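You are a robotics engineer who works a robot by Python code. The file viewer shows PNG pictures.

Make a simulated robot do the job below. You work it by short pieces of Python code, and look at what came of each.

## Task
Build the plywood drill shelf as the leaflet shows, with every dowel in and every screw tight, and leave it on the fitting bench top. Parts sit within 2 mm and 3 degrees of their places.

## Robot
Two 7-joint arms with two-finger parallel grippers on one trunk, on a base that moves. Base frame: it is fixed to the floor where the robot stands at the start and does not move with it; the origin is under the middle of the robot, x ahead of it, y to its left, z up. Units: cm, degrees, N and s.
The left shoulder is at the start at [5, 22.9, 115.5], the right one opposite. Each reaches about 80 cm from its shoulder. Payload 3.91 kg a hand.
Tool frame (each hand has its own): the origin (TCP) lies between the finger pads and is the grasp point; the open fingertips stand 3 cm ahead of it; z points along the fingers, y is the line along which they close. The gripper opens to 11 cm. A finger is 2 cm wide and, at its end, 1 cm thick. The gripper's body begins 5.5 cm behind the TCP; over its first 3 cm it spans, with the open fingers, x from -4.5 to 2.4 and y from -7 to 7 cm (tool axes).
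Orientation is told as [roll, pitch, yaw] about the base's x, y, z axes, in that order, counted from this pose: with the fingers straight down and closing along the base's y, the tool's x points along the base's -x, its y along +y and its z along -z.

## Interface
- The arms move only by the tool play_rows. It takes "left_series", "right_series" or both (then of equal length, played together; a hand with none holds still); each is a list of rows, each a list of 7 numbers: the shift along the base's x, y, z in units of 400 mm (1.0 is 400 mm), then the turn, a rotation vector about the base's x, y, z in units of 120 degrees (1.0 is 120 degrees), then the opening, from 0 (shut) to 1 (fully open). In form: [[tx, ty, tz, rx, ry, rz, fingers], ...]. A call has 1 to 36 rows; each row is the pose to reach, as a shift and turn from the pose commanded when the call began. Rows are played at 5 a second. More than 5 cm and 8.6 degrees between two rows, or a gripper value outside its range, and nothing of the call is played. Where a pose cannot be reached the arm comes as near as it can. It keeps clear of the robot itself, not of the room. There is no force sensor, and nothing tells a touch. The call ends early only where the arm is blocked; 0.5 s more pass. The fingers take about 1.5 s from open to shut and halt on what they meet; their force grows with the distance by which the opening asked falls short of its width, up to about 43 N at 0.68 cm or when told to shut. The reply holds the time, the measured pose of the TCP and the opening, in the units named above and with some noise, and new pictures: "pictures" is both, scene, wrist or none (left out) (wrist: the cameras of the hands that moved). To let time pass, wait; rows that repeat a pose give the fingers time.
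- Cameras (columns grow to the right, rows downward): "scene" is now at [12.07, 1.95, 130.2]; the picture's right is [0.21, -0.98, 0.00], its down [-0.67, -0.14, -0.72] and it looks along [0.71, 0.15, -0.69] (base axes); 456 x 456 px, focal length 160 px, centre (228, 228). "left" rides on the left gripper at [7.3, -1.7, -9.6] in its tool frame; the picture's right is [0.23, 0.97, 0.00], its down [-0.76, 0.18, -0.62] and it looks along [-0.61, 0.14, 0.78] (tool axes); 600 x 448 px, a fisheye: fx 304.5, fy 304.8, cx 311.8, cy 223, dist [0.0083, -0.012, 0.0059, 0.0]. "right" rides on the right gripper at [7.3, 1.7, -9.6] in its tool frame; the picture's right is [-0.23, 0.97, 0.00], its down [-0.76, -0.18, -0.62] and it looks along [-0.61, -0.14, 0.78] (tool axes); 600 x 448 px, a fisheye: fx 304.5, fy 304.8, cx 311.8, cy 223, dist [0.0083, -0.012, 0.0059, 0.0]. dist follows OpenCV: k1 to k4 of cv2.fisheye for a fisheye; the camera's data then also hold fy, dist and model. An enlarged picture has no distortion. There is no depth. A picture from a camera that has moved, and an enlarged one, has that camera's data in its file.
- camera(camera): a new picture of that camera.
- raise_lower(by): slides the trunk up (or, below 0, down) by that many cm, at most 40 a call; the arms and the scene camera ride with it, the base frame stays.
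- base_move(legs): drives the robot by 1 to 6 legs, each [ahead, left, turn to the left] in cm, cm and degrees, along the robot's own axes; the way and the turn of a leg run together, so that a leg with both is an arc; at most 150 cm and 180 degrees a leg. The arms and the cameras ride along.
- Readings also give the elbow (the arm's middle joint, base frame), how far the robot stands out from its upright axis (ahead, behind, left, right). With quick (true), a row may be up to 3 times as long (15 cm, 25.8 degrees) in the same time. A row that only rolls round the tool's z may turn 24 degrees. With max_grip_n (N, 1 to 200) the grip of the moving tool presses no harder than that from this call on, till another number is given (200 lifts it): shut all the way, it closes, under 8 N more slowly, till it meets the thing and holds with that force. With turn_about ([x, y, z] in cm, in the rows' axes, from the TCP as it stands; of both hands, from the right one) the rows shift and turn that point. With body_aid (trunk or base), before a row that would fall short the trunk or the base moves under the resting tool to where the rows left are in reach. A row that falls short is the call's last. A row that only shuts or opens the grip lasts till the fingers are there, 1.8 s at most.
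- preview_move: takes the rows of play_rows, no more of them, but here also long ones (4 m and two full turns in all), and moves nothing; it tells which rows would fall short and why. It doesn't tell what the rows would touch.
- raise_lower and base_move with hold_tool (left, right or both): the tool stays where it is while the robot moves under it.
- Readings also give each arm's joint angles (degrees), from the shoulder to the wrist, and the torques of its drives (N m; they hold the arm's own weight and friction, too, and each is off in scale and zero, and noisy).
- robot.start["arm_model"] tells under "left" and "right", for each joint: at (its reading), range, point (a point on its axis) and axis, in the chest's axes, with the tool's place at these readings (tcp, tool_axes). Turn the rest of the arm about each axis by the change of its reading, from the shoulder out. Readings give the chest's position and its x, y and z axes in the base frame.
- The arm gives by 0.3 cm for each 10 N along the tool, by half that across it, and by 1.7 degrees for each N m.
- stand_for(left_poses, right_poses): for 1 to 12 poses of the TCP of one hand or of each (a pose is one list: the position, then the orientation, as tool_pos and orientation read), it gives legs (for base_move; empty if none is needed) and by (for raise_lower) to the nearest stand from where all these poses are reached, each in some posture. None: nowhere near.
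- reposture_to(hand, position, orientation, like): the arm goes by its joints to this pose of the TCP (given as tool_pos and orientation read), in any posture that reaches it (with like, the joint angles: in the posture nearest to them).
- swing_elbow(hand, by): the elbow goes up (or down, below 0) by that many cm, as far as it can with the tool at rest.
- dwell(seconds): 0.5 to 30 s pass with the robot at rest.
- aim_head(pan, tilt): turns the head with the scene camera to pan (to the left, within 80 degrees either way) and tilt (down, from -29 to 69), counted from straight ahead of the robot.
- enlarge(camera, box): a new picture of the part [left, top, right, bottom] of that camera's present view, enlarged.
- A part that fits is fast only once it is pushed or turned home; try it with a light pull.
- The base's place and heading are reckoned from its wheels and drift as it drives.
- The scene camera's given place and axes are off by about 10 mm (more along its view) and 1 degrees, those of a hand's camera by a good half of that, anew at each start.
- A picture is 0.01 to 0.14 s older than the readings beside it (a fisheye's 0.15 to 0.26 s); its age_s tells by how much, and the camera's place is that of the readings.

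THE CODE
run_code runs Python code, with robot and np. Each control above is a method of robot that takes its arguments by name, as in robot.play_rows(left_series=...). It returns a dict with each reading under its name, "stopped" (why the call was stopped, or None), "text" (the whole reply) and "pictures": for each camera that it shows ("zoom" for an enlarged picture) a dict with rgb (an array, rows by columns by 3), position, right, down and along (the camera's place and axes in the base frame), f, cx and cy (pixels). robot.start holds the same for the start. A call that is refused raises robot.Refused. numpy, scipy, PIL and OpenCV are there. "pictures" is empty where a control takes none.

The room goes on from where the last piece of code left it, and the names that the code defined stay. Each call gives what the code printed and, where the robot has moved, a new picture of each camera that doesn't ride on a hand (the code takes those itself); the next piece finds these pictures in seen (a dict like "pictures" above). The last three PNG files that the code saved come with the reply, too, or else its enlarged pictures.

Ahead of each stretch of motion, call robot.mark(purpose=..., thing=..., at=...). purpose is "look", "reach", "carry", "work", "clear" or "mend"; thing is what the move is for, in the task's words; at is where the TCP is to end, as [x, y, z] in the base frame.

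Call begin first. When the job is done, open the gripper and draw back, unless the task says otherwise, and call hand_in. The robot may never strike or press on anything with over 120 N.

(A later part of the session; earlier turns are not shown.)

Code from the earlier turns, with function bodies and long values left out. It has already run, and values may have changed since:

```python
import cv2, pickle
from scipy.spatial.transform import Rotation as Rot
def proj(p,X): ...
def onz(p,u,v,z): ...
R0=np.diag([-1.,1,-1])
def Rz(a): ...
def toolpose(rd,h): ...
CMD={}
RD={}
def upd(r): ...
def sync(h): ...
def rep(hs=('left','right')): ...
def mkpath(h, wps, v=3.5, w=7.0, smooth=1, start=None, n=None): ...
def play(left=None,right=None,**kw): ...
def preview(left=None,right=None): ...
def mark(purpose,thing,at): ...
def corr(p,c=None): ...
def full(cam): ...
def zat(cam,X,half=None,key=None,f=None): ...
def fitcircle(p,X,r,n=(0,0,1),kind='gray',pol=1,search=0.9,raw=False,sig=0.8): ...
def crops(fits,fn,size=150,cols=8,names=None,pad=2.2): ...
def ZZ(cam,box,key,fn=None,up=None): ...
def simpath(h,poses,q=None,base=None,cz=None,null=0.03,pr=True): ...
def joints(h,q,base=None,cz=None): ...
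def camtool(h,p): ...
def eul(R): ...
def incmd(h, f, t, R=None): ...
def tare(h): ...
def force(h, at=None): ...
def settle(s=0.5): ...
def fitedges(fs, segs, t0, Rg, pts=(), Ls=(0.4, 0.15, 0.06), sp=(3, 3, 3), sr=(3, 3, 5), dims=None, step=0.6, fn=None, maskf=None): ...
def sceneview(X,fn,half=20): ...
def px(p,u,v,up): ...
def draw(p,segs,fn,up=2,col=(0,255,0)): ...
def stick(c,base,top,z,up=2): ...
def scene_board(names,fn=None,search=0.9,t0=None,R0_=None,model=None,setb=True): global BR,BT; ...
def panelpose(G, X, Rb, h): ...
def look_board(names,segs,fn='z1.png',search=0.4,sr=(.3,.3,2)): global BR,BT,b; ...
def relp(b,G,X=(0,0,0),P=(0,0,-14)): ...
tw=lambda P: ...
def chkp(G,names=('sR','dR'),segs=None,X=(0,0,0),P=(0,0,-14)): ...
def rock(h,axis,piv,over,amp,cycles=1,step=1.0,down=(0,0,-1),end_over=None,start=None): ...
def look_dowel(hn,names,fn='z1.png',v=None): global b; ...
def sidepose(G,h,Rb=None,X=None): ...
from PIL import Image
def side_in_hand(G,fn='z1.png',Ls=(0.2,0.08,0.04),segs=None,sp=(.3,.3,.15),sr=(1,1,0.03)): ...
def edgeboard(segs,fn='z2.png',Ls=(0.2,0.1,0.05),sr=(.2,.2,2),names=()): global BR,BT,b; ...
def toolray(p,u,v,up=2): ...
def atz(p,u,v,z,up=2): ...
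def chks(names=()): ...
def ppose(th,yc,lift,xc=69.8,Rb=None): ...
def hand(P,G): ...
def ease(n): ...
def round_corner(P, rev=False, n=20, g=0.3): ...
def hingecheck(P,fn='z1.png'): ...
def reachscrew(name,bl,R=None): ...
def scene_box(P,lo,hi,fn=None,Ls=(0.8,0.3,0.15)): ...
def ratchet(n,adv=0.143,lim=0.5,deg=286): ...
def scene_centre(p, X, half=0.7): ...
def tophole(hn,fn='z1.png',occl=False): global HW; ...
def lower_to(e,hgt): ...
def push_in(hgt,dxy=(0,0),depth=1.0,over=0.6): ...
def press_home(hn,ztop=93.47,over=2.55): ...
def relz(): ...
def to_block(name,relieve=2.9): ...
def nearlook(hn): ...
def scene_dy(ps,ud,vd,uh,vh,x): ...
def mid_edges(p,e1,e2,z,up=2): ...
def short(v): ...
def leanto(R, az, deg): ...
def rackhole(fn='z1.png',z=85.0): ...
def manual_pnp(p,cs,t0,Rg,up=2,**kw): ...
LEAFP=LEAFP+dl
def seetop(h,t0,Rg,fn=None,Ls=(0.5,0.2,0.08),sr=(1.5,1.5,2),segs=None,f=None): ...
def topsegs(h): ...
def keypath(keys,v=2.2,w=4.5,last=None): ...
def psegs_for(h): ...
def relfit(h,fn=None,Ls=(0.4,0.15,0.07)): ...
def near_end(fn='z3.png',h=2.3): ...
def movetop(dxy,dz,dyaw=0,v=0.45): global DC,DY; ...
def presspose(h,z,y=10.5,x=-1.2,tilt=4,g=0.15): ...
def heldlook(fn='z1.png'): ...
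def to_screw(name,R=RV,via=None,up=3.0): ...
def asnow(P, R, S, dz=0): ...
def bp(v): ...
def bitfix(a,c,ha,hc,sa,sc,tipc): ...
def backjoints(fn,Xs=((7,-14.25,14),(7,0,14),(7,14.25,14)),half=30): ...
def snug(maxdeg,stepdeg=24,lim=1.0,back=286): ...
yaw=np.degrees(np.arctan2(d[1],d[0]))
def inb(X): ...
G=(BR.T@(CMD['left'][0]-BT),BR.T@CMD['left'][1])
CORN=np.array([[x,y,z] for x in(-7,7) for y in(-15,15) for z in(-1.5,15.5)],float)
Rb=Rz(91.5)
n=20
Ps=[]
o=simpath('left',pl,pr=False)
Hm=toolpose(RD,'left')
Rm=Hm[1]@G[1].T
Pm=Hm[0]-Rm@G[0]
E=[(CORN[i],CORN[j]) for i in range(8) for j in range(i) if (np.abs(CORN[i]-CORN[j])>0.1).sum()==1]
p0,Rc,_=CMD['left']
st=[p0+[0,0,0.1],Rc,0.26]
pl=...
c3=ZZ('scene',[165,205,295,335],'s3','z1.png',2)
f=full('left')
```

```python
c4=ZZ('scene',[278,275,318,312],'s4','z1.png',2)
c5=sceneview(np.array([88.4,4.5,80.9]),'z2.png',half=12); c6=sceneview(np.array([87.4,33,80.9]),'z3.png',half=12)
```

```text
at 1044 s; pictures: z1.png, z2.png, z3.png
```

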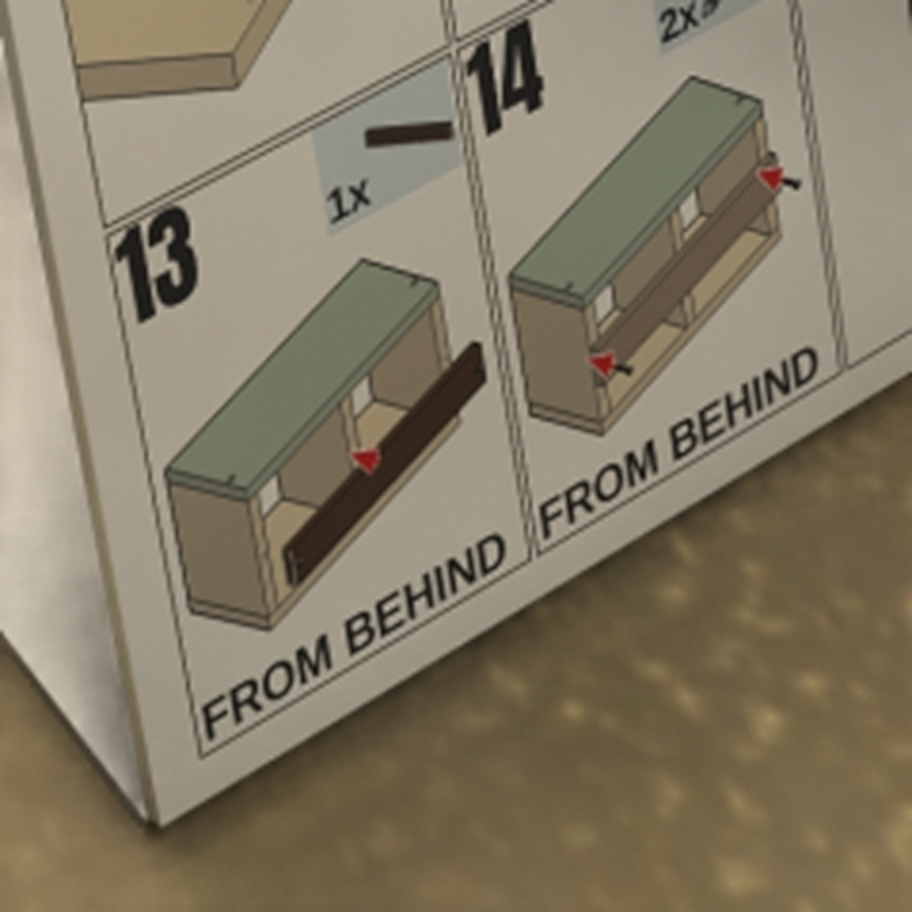

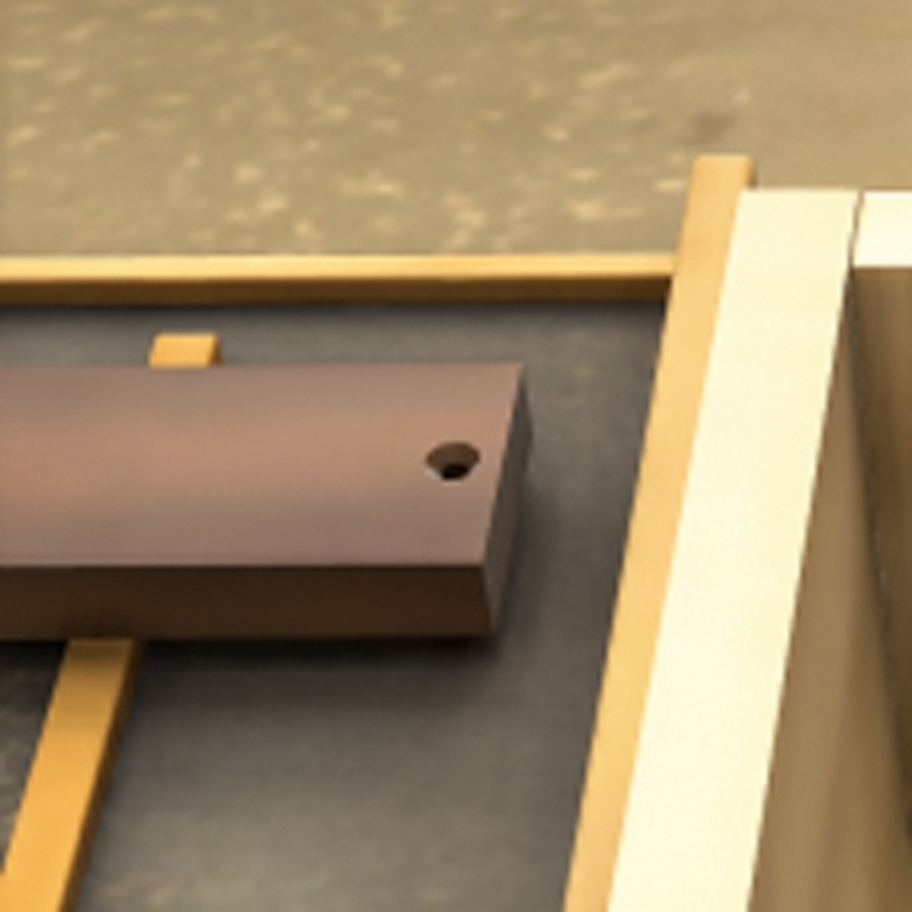

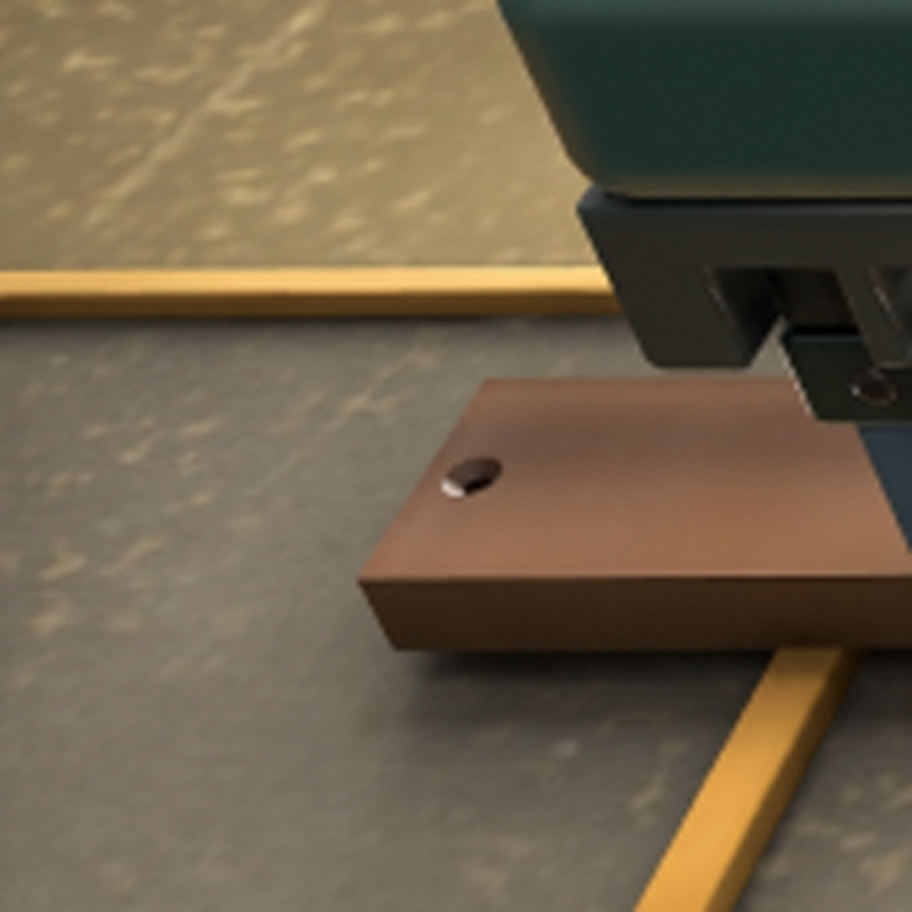

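```python
for z in (80.8,80.9,81.0):
    P=[onz(*px(c5,522,363,2),z),onz(*px(c5,484,564,2),z),onz(*px(c6,485,379,2),z),onz(*px(c6,359,581,2),z),onz(*px(c5,453,460,2),z),onz(*px(c6,471,477,2),z)]
    print(z,'w %.2f %.2f'%(np.linalg.norm(P[0]-P[1]),np.linalg.norm(P[2]-P[3])),'L %.2f %.2f'%(np.linalg.norm(P[0]-P[2]),np.linalg.norm(P[1]-P[3])),'holes %.2f'%np.linalg.norm(P[4]-P[5]),P[4].round(2),P[5].round(2),'mid off',(P[4]-(P[0]+P[1])/2).round(2),(P[5]-(P[2]+P[3])/2).round(2))
print('thick',stick(c5,(484,564),(492,635),80.9),stick(c6,(359,581),(396,650),80.9))
fs=full('scene'); PF=onz(*px(c3,434,182,2),91.97); PN=onz(*px(c3,422,677,2),91.97)
ff=fitcircle(zat('scene',PF,f=fs),PF,0.16,search=0.3); fn_=fitcircle(zat('scene',PN,f=fs),PN,0.16,search=0.3); crops([ff,fn_],'z1.png'); PF,PN=ff['X'],fn_['X']; print(PF.round(2),PN.round(2),ff['r'],fn_['r'],np.linalg.norm(PF-PN),np.degrees(np.arctan2(*(PF-PN)[1::-1])))
```

```text
80.8 w 4.43 4.43 L 30.09 30.08 holes 28.61 [88.59  4.69 80.8 ] [87.46 33.27 80.8 ] mid off [0.01 0.77 0.  ] [ 0.04 -0.71  0.  ]
80.9 w 4.42 4.42 L 30.04 30.02 holes 28.55 [88.49  4.65 80.9 ] [87.35 33.19 80.9 ] mid off [0.01 0.76 0.  ] [ 0.04 -0.71  0.  ]
81.0 w 4.41 4.41 L 29.98 29.96 holes 28.50 [88.38  4.62 81.  ] [87.25 33.1  81.  ] mid off [0.01 0.76 0.  ] [ 0.04 -0.71  0.  ]
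thick [-0.02  0.06 -1.45] [ 0.   -0.   -1.43]
[ 81.21 -10.15  91.97] [ 52.75 -10.77  91.97] 0.11568059980197772 0.1473183021568611 28.46828955322723 1.2568944514378182
at 1044 s; pictures: z1.png
```

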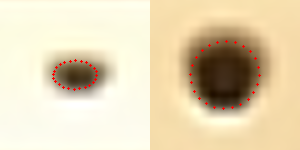

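```python
RT=np.array([87.85,18.87,80.97]); RYAW=2.27
r=upd(robot.base_move(legs=[[0,0,-26.0]],hold_tool='left')); print(r['stopped']); settle(); sync('left'); sync('right'); rep()
f=full('scene'); Image.fromarray(cv2.resize(f['rgb'],None,fx=2,fy=2,interpolation=cv2.INTER_CUBIC)).save('z1.png')
c5=sceneview(np.array([88.4,4.5,80.9]),'z2.png',half=12); c6=sceneview(np.array([87.4,33,80.9]),'z3.png',half=12)
```

```text
None
t 1048.8 stopped None base [20.18, -12.82, -16.0] chest z 119.53
left [73.16 11.89 96.05] [-0.3, 0.2, 91.1] w 6.81 err [0. 0. 0.] [0. 0. 0.] 
    q [93.9, 69.9, -103.3, 100.6, 89.5, -79.9, 137.3] elbow [51.25, 31.97, 120.09]
right [ 42.94 -57.71 112.94] [10.3, 5.9, 179.7] w 2.66 err [0. 0. 0.] [0. 0. 0.] 
    q [125.6, 83.4, -101.5, 126.9, -84.5, 106.4, 27.1] elbow [15.53, -66.77, 122.62]
at 1049 s; pictures: scene, z1.png, z2.png, z3.png
```

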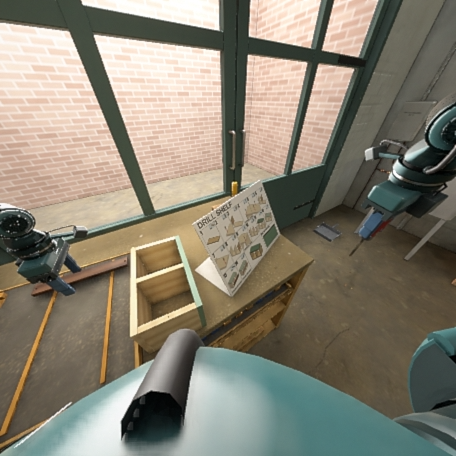

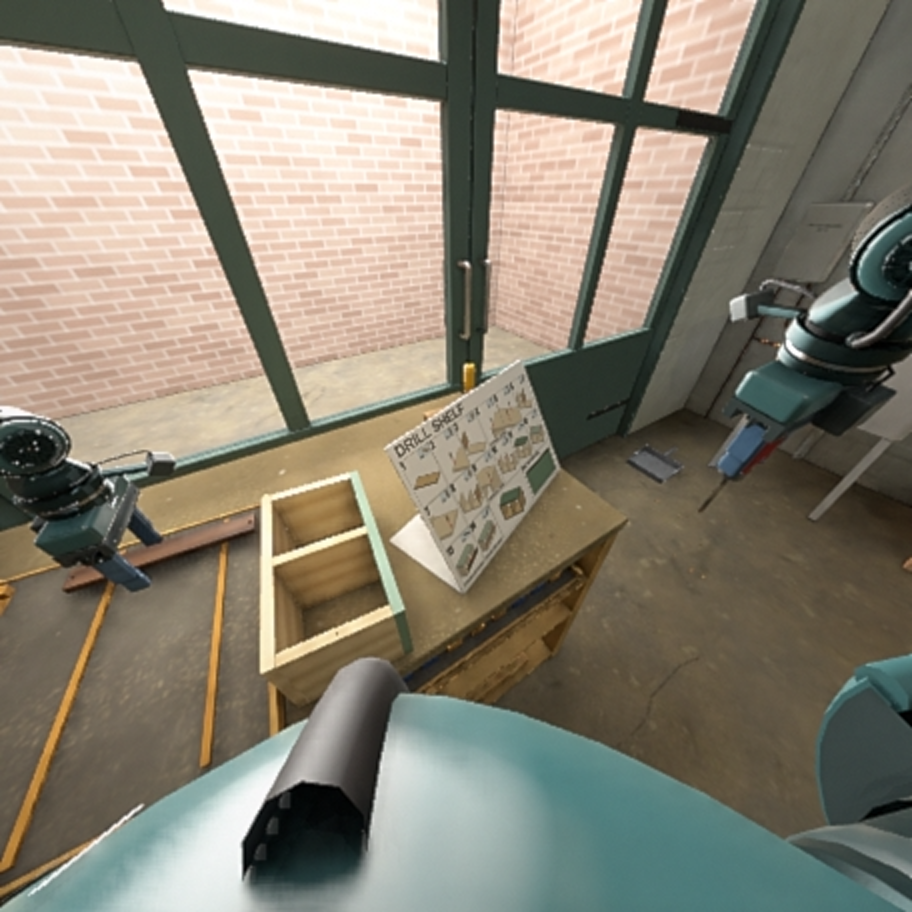

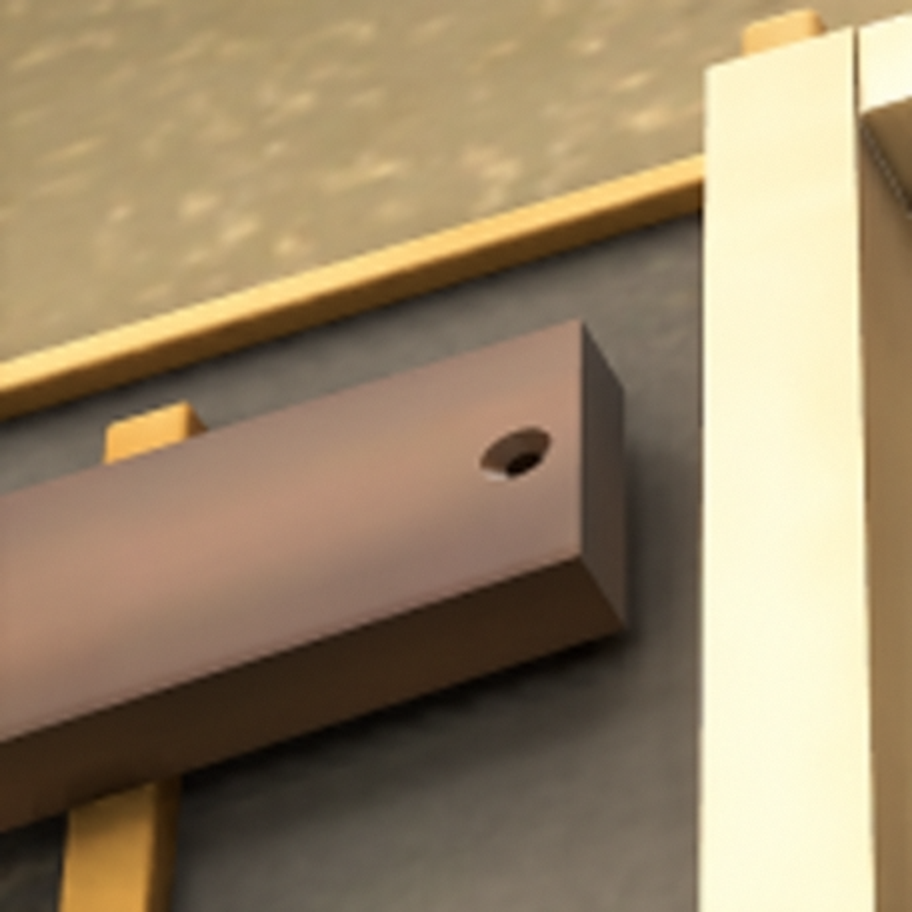

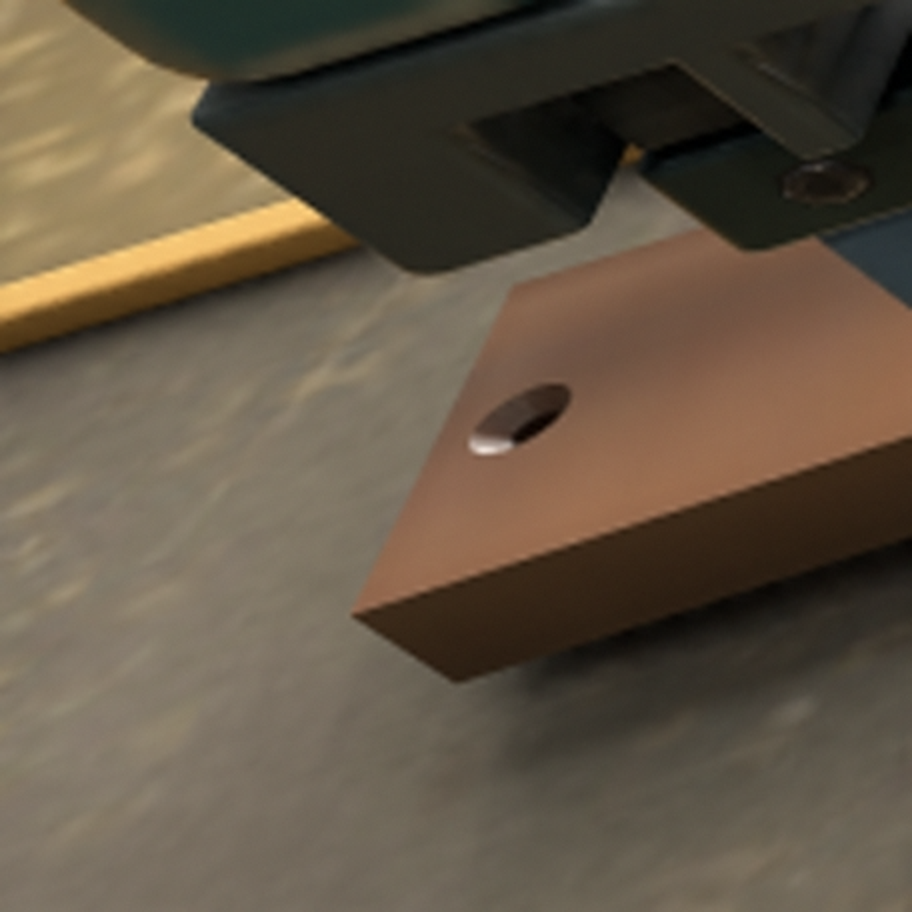

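```python
A=onz(*px(c5,515,452,2),80.97); B=onz(*px(c6,520,419,2),80.97); RT=(A+B)/2; d=B-A; RYAW=np.degrees(np.arctan2(d[1],d[0]))-90; print(A.round(2),B.round(2),RT.round(2),RYAW.round(2),np.linalg.norm(d).round(2))
def pilots(fn=None):
    global PF,PN
    fs=full('scene'); ff=fitcircle(zat('scene',PF,half=12,f=fs),PF,0.15,search=0.9); fn_=fitcircle(zat('scene',PN,half=12,f=fs),PN,0.15,search=0.9)
    if fn: crops([ff,fn_],fn,pad=5)
    PF,PN=ff['X'],fn_['X']; print('pilots',PF.round(2),PN.round(2),'r %.3f %.3f'%(ff['r'],fn_['r']),'dist %.2f'%np.linalg.norm(PF-PN),'yaw %.2f'%np.degrees(np.arctan2(*(PF-PN)[1::-1])))
pilots('z1.png')
Rr=Rz(90+RYAW)@R0; pg=RT+[0,0,3-1.25]
pl=mkpath('left',[(pg+[-3,-1.5,8],Rr,0.6),(pg+[0,0,4.5],Rr,0.6,2.5)],v=4,smooth=1)
print(len(pl),preview(left=pl+[[pg,Rr,0.55]])); o=simpath('left',[pl[-1],(pg,Rr)]); J=joints('left',o[-1][0]); print(np.linalg.norm(J[0]-J[2]))
```

```text
[88.69  4.03 80.97] [87.87 32.57 80.97] [88.28 18.3  80.97] 1.65 28.54
pilots [ 81.28 -10.75  91.97] [ 52.83 -11.08  91.97] r 0.147 0.158 dist 28.45 yaw 0.67
7 every row is in reach
left [88.3 18.3 87.2] [ 74.  43. -86.  34.  89. -77.  99.] e 0.00 0.0 elbow [ 59.  20. 113.]
left [88.3 18.3 82.7] [ 68.  36. -74.  22.  81. -74.  93.] e 0.00 0.0 elbow [ 59.  17. 110.]
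60.61244168057589
at 1049 s; pictures: scene, z1.png
```

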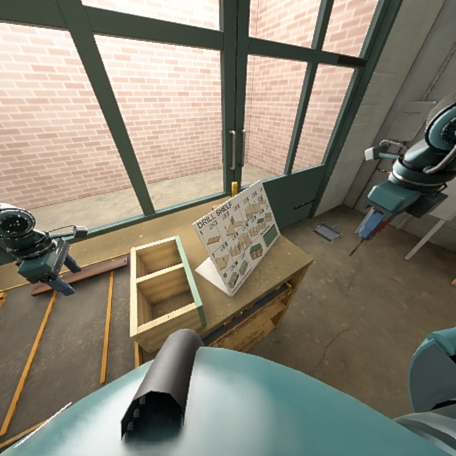

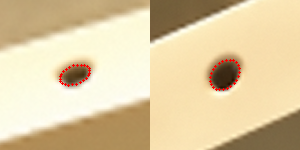

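```python
mark('reach','rail',pg); play(left=pl); settle(); rep(('left',))
f=full('left')
RW,RTH=4.42,1.5
def railsegs(t,R): 
    c=lambda x,y,z: t+R@np.array([x,y,z],float)
    return [(c(-15,s*RW/2,0),c(15,s*RW/2,0)) for s in(-1,1)]+[(c(s*15,-RW/2,0),c(s*15,RW/2,0)) for s in(-1,1)]
RR=Rz(90+RYAW); draw(f,railsegs(RT,RR),'z1.png',up=2)
```

```text
t 1051.1 stopped None base [20.19, -12.82, -16.0] chest z 119.53
left [88.23 18.2  87.11] [0.0, 0.3, 91.4] w 6.6 err [-0.05 -0.1  -0.11] [-0.3  -0.01 -0.25] 
    q [78.0, 42.5, -98.3, 35.2, 98.7, -73.3, 99.3] elbow [59.17, 20.4, 114.21]
at 1051 s; pictures: scene, z1.png
```

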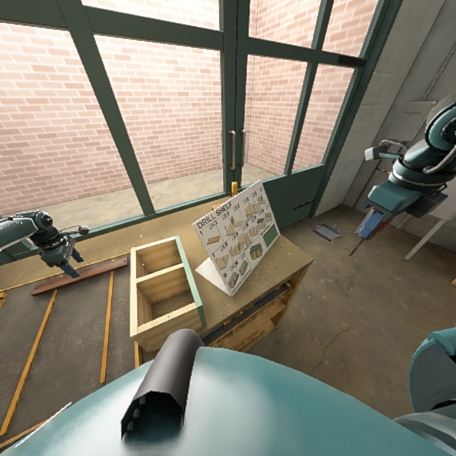

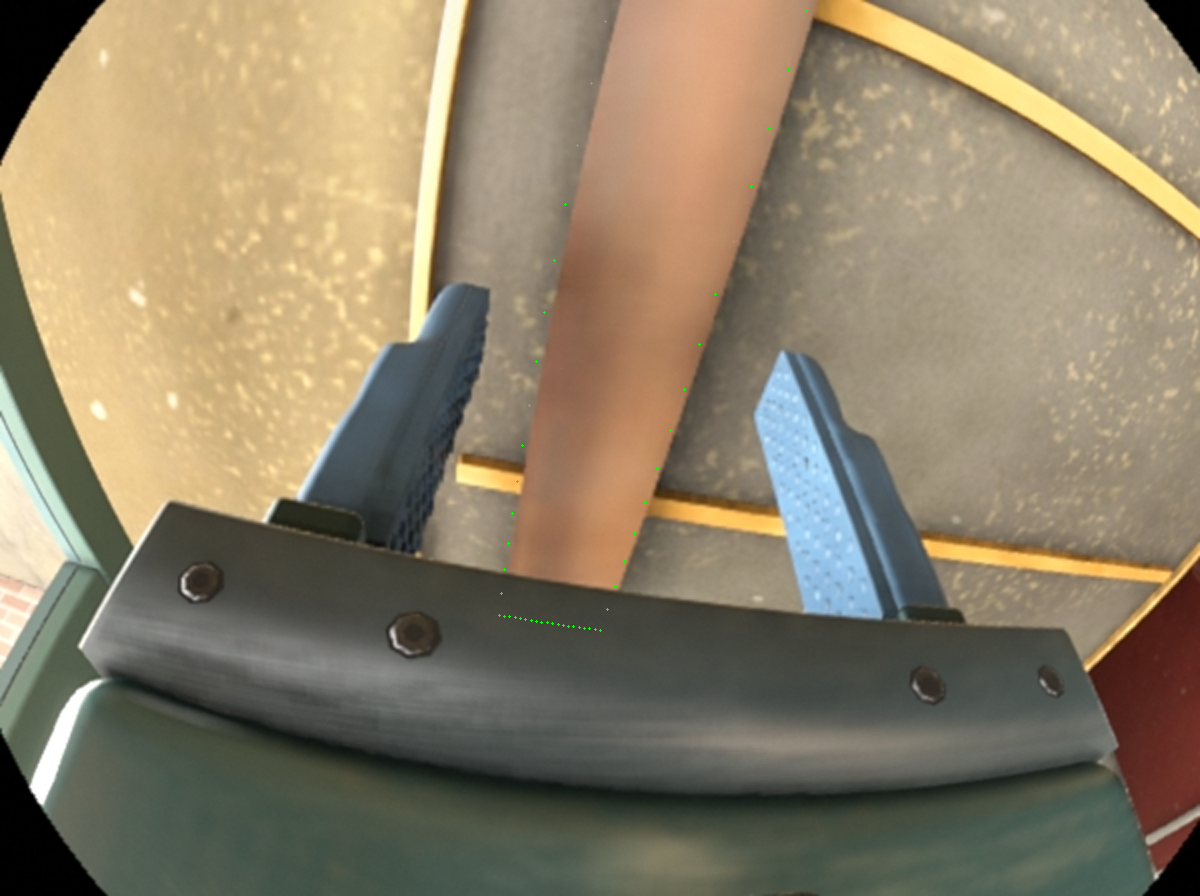

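```python
RW=4.4
def seerail(t0,Rg,x0=-6,x1=11,fn=None,f=None,Ls=(0.5,0.2,0.08)):
    f=f or full('left'); segs={'left':[((x0,s*RW/2,0),(x1,s*RW/2,0)) for s in(-1,1)]}
    t,R,i=fitedges([f],segs,t0,Rg,Ls=Ls,sr=(0.3,0.3,2),step=0.6,fn=fn); T,Rt=camtool('left',f)
    print('rail',t.round(2),eul(R),'inl %.2f'%i['inl'],list(i['per'].values()),'| in tool',(Rt.T@(t-T)).round(2),np.degrees(Rot.from_matrix(Rt.T@R@R0.T).as_rotvec()).round(2)); return t,R,f
t,R,f=seerail(RT,RR,f=f,fn='z1.png'); print(incmd('left',f,t).round(2),camtool('left',f)[0].round(2))
```

```text
rail [88.05 18.29 80.96] [-0.    -0.074 91.549] inl 1.00 [(28, -0.0), (28, 0.0)] | in tool [-0.06  0.21  5.97] [ 0.06 -0.34 -0.11]
[88.07 18.36 81.25] [88.26 18.26 86.93]
at 1051 s; pictures: z1.png
```

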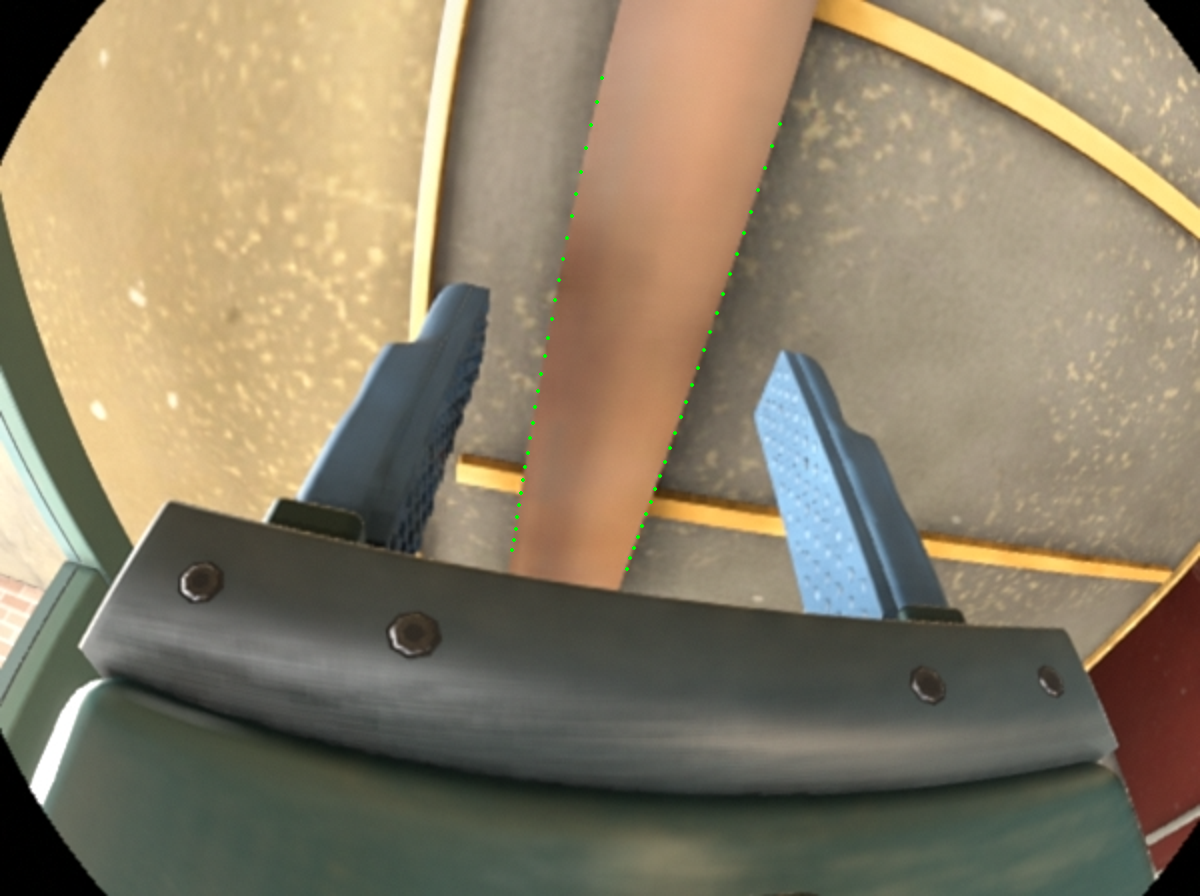

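```python
pg=np.array([88.05,18.3,82.9]); Rr=Rz(91.65)@R0; tare('left')
play(left=mkpath('left',[(pg+[0,0,1.5],Rr,0.54,1.6),(pg,Rr,0.5,0.8)])); settle(); rep(('left',)); print(force('left').round(1))
t,R,f=seerail(t,R,x0=-6,x1=5,fn='z1.png',Ls=(0.3,0.15,0.06))
```

```text
t 1053.1 stopped None base [20.19, -12.82, -16.0] chest z 119.53
left [88.2  18.2  82.74] [0.0, 0.2, 91.5] w 5.49 err [ 0.15 -0.1  -0.16] [-0.2  -0.01 -0.15] 
    q [72.5, 37.9, -96.2, 26.7, 99.4, -70.1, 95.2] elbow [59.7, 18.29, 111.72]
[-0.1  0.9 -0.3]
rail [88.15 18.3  80.97] [-0.     0.018 91.572] inl 1.00 [(18, -0.0), (18, 0.0)] | in tool [-0.12 -0.    1.76] [ 0.03 -0.26 -0.07]
at 1053 s; pictures: scene, z1.png
```

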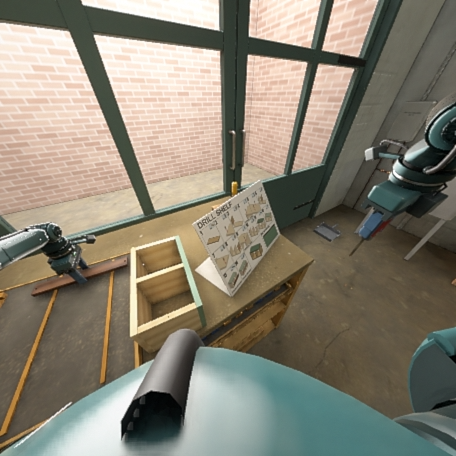

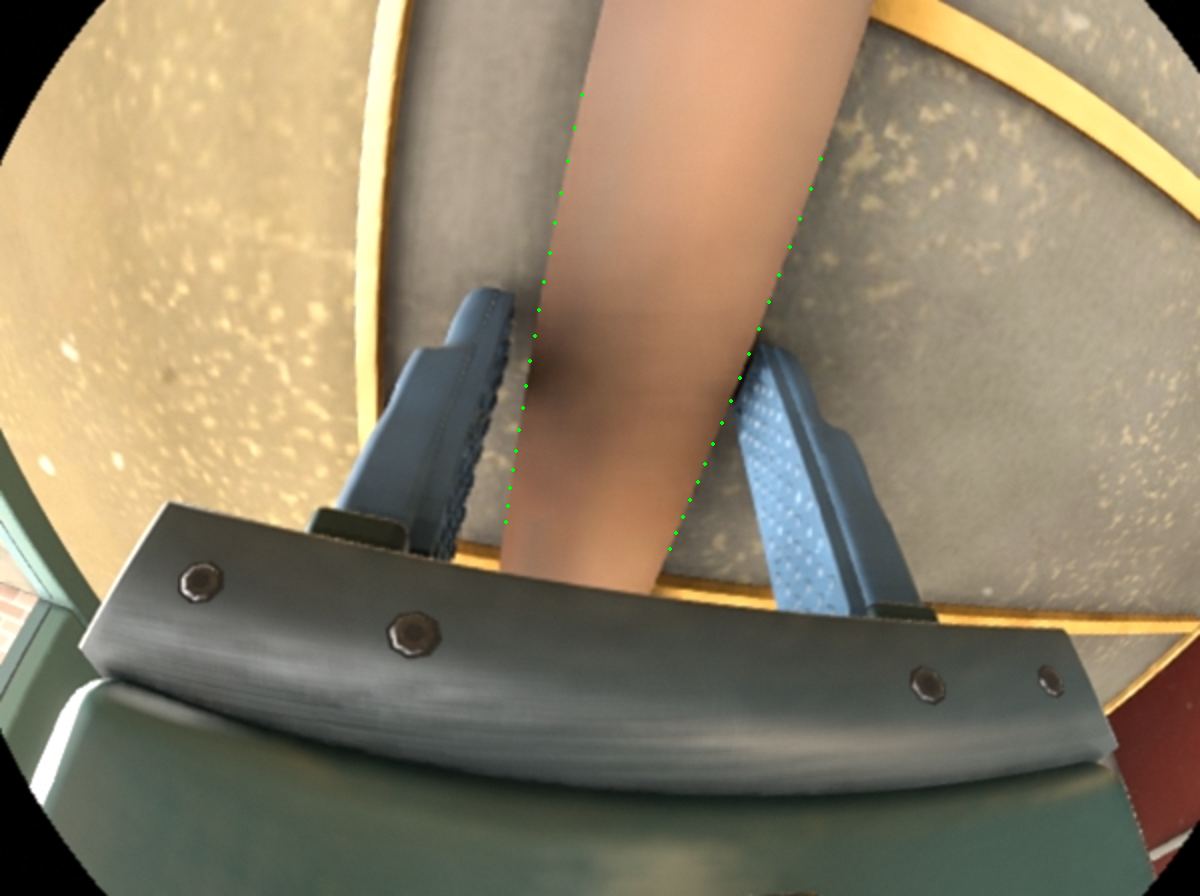

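```python
SC=(PF+PN)/2; syaw=np.degrees(np.arctan2(*(PF-PN)[1::-1])); Rs=Rz(syaw)@R0; hv=SC+[0,0,3.26+1.0]
st=[pg,Rr,0]
pl=mkpath('left',[(pg+[0,0,1.5],Rr,0,1.0),(np.array([85.5,17,91.]),Rz(-12)@Rr,0,3),(np.array([79,10,97.6]),Rz(-40)@Rr,0),(hv+[2,4,1.8],Rz(4)@Rs,0),(hv,Rs,0,1.6)],v=4,w=7,smooth=1,start=st)
print(len(pl),preview(left=pl))
for P in pl[::2]: print(P[0].round(1),(P[0]+P[1]@[15,0,3.26]).round(1),(P[0]+P[1]@[-15,0,3.26]).round(1))
play(left=[[pg,Rr,0.4],[pg,Rr,0.28],[pg,Rr,0.1],[pg,Rr,0]]); print(RD['left_width'])
mark('carry','rail',SC+[0,0,3.26]); play(left=pl); settle(); rep(('left',))
f=full('left'); Image.fromarray(cv2.resize(f['rgb'],None,fx=2,fy=2,interpolation=cv2.INTER_CUBIC)).save('z1.png')
c3=sceneview(SC,'z2.png',half=60); c=sceneview(PN+[0,0,1],'z3.png',half=26)
```

```text
19 every row is in reach
[88.  18.3 83.4] [88.5  3.3 80.1] [87.6 33.3 80.1]
[87.  17.8 87. ] [86.2  2.8 83.7] [87.9 32.8 83.7]
[84.7 16.1 91.8] [81.1  1.6 88.6] [88.3 30.7 88.6]
[81.5 12.7 95.1] [74.5 -0.6 91.8] [88.4 26.  91.8]
[78.4  8.9 97.6] [68.5 -2.3 94.4] [88.3 20.2 94.4]
[75.5  4.  97.8] [63.2 -4.6 94.5] [87.8 12.6 94.5]
[72.6 -0.9 97.9] [58.6 -6.4 94.6] [86.5  4.5 94.6]
[69.7 -5.9 98. ] [54.8 -7.8 94.7] [84.5 -3.9 94.7]
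[68.  -9.  97.1] [53.  -9.6 93.8] [83.  -8.3 93.8]
[ 67.1 -10.9  96.2] [ 52.1 -11.1  93. ] [ 82.1 -10.7  93. ]
4.32
t 1059.3 stopped None base [20.19, -12.82, -16.0] chest z 119.2
left [ 67.03 -10.89  96.23] [0.0, 0.1, 0.6] w 4.32 err [-0.03  0.02  0.  ] [-0.    0.1  -0.07] 
    q [93.7, 38.4, -101.9, 104.6, 90.5, -80.0, 82.1] elbow [60.62, 18.0, 120.64]
at 1059 s; pictures: scene, z1.png, z2.png, z3.png
```

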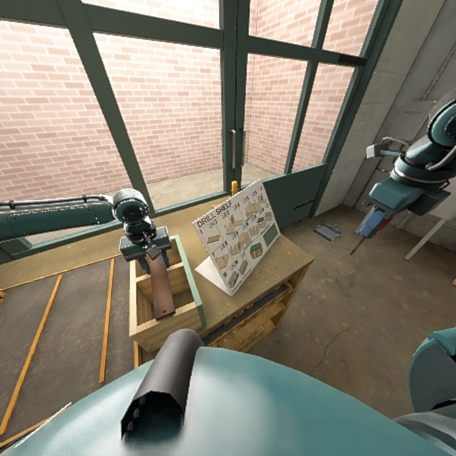

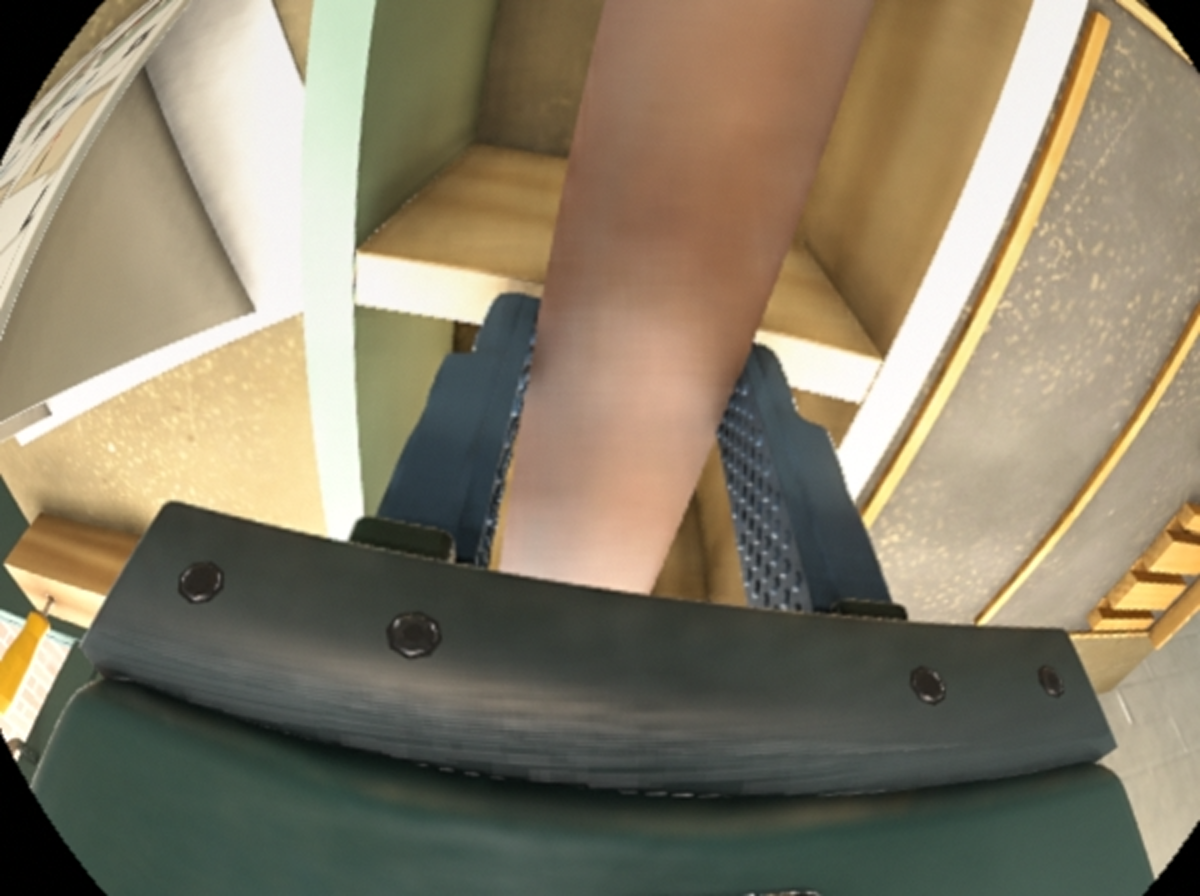

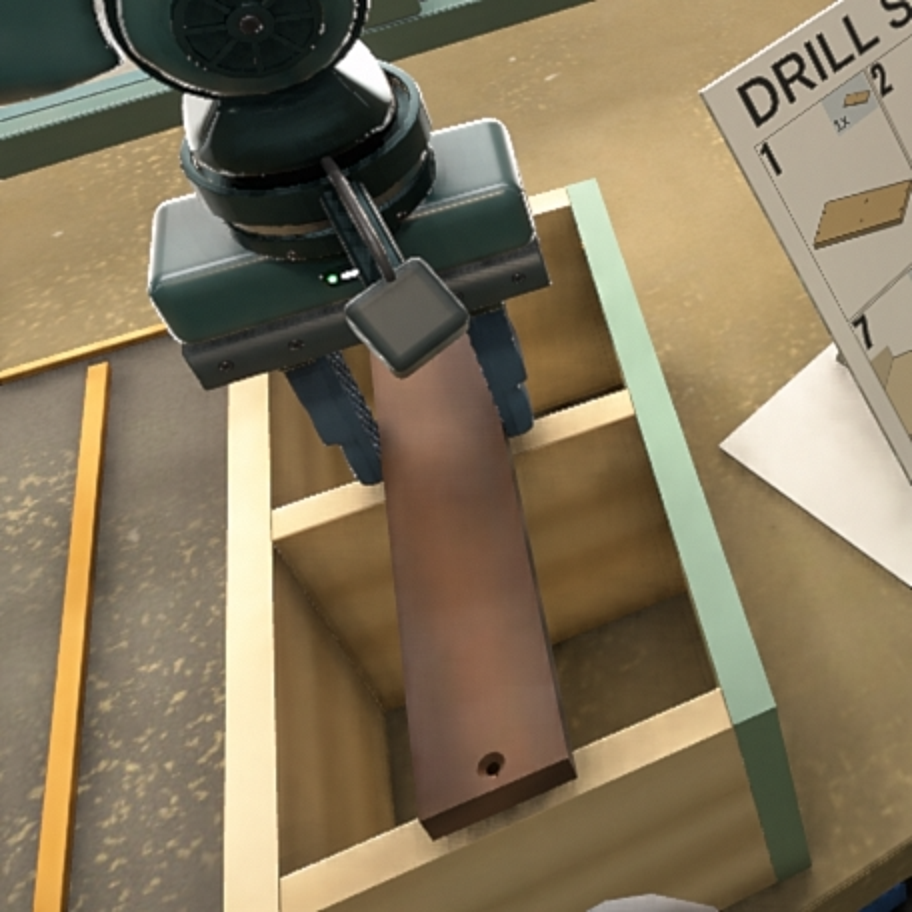

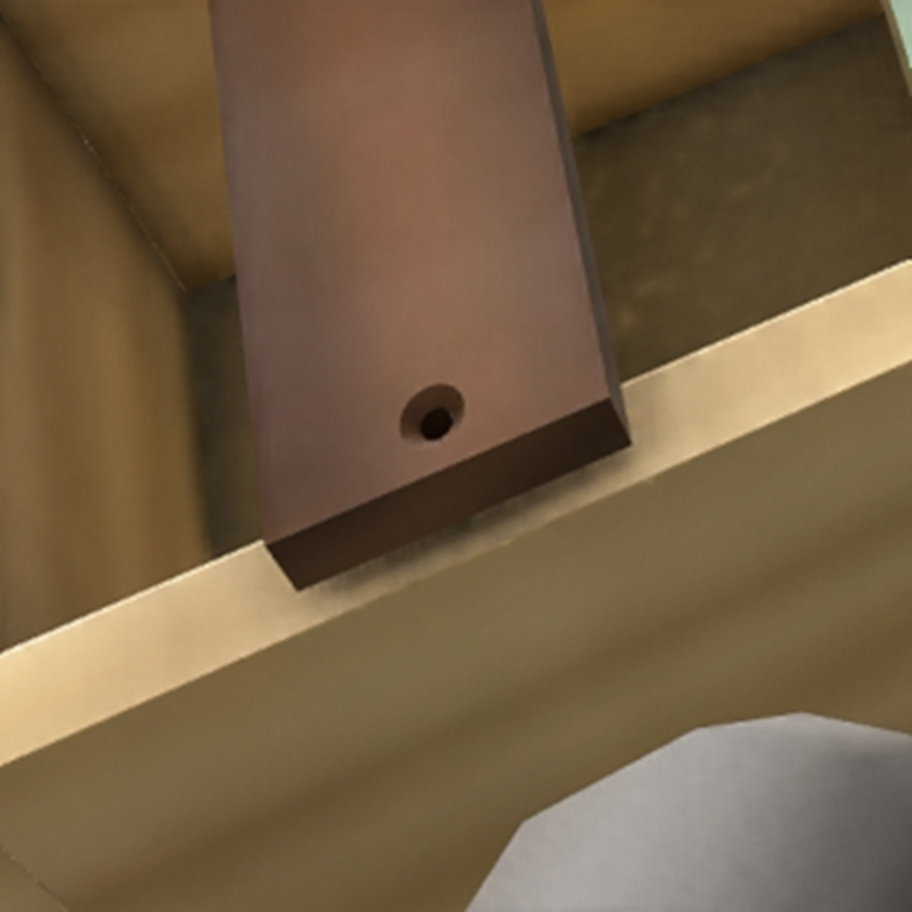

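```python
def seeshelf(t0,Rg,f,fn=None,Ls=(0.5,0.2,0.08)):
    segs={'left':[((-5,y,0),(-1,y,0)) for y in(-7,7)]+[((1,y,0),(8,y,0)) for y in(-7,7)]+[((-5,y,0),(8,y,0)) for y in(-8.5,8.5)]+[((x,s*4.4,0),(x,s*6.8,0)) for x in(-0.75,0.75) for s in(-1,1)]}
    t,R,i=fitedges([f],segs,t0,Rg,Ls=Ls,sr=(0.5,0.5,2),step=0.4,fn=fn); print('shelf',t.round(2),eul(R),'inl %.2f'%i['inl'],list(i['per'].values())); return t,R
ts,Rs_=seeshelf(SC,Rz(syaw),f,fn='z1.png')
T,Rt=camtool('left',f); tr,Rr_,_=seerail(T+Rt@[0,0,1.76],Rt@R0.T,x0=-5,x1=6,f=f,Ls=(0.3,0.15,0.06))
print('rail in shelf',(Rs_.T@(tr-ts)).round(2),np.degrees(Rot.from_matrix(Rs_.T@Rr_).as_rotvec()).round(2))
# near end by the scene camera
for z in (94.35,94.45,94.55):
    Hn=onz(*px(c,432.5,414,2),z); A=onz(*px(c,264,542,2),z); B=onz(*px(c,608,396,2),z); print(z,Hn.round(2),'w %.3f'%np.linalg.norm(A-B),'hole-pilot',(Hn-PN).round(2))
print('panel edge',[onz(*px(c,*uv,2),91.97).round(2) for uv in [(0,765),(912,360),(0,655),(912,261),(462,512)]])
```

```text
shelf [ 67.11 -10.97  91.92] [0.156 0.035 0.59 ] inl 0.90 [(10, 0.001), (10, -0.005), (17, 0.004), (11, -0.004), (32, -0.002), (26, 0.003), (5, 0.028), (5, -0.013), (5, -0.014), (5, 0.024)]
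rail [ 67.16 -10.91  94.62] [ 0.1   -4.054 -0.938] inl 0.72 [(18, -0.003), (18, 0.0)] | in tool [ 0.01 -0.06  1.58] [ 0.04 -4.17  1.38]
rail in shelf [0.04 0.06 2.7 ] [-0.11 -4.09 -1.52]
94.35 [ 52.98 -10.9   94.35] w 4.398 hole-pilot [0.15 0.18 2.38]
94.45 [ 52.92 -10.92  94.45] w 4.387 hole-pilot [0.09 0.16 2.48]
94.55 [ 52.87 -10.94  94.55] w 4.376 hole-pilot [0.04 0.14 2.58]
panel edge [array([52.05, -4.75, 91.97]), array([ 52.18, -16.89,  91.97]), array([53.46, -4.78, 91.97]), array([ 53.59, -17.26,  91.97]), array([ 52.75, -10.68,  91.97])]
at 1059 s; pictures: z1.png
```

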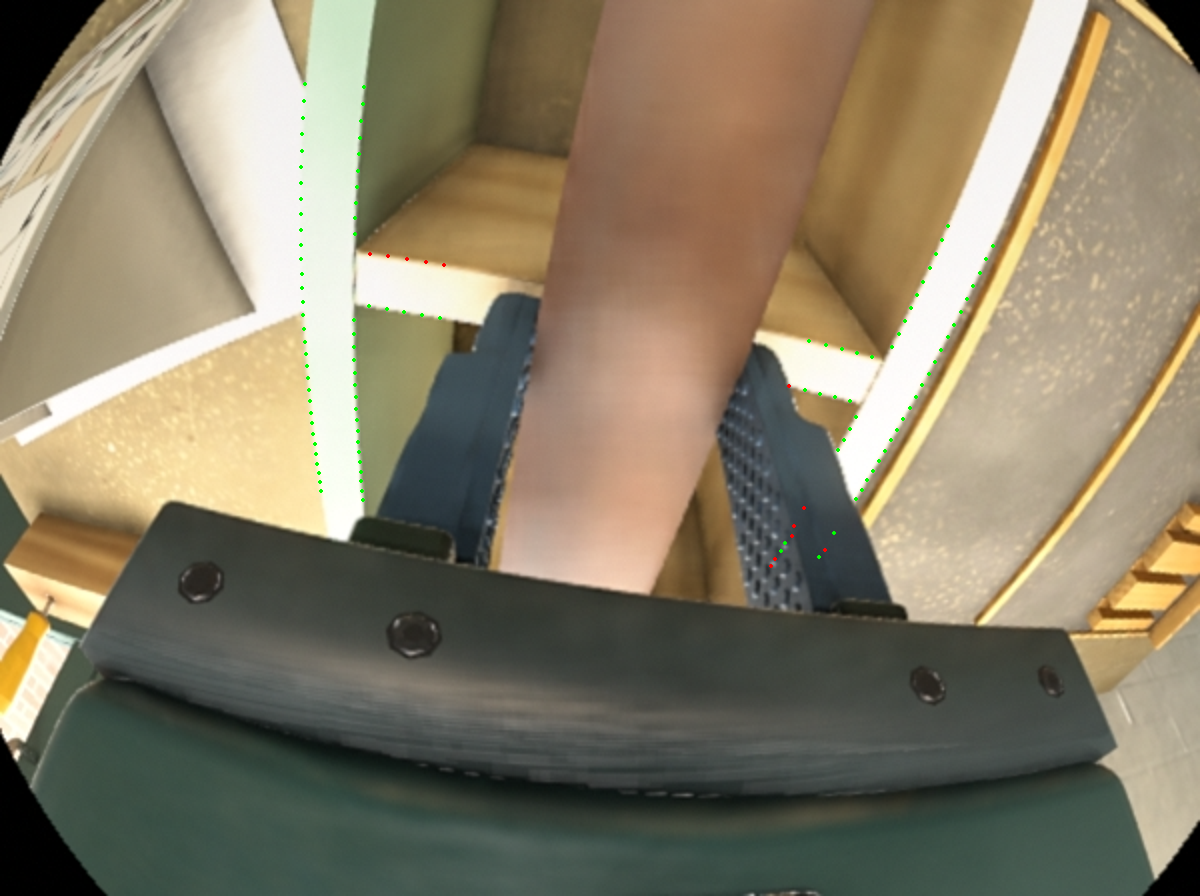

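```python
def seerail2(f,fn=None,Ls=(0.15,0.06)):
    T,Rt=camtool('left',f); segs={'left':[((-5.5,s*RW/2,0),(-1.4,s*RW/2,0)) for s in(-1,1)]+[((2.5,RW/2,0),(6.5,RW/2,0)),((4.5,-RW/2,0),(6.5,-RW/2,0))]}
    t,R,i=fitedges([f],segs,T+Rt@[0,0,1.76],Rt@R0.T,Ls=Ls,sr=(0.2,0.4,0.5),sp=(0.05,0.3,0.3),step=0.3,fn=fn)
    print('rail',t.round(2),eul(R),'inl %.2f'%i['inl'],list(i['per'].values()),'| in tool',(Rt.T@(t-T)).round(2),np.degrees(Rot.from_matrix(Rt.T@R@R0).as_rotvec()).round(2)); return t,R
tr,Rr_=seerail2(f,'z1.png'); print('rail in shelf',(Rs_.T@(tr-ts)).round(2),np.degrees(Rot.from_matrix(Rs_.T@Rr_).as_rotvec()).round(2))
q=zat('scene',PN+[0.3,0,0],half=8); Image.fromarray(cv2.resize(q['rgb'],None,fx=2,fy=2,interpolation=cv2.INTER_CUBIC)).save('z2.png'); print(proj(corr(q),PN)*2)
```

```text
rail [ 67.17 -10.84  94.43] [ 0.093 -0.132  0.504] inl 1.00 [(13, 0.001), (13, -0.0), (13, 0.0), (6, -0.001)] | in tool [-0.    0.01  1.78] [ 0.   -0.25 -0.05]
rail in shelf [0.06 0.13 2.51] [-0.06 -0.17 -0.09]
[[454.845 491.742]]
at 1059 s; pictures: z1.png, z2.png
```

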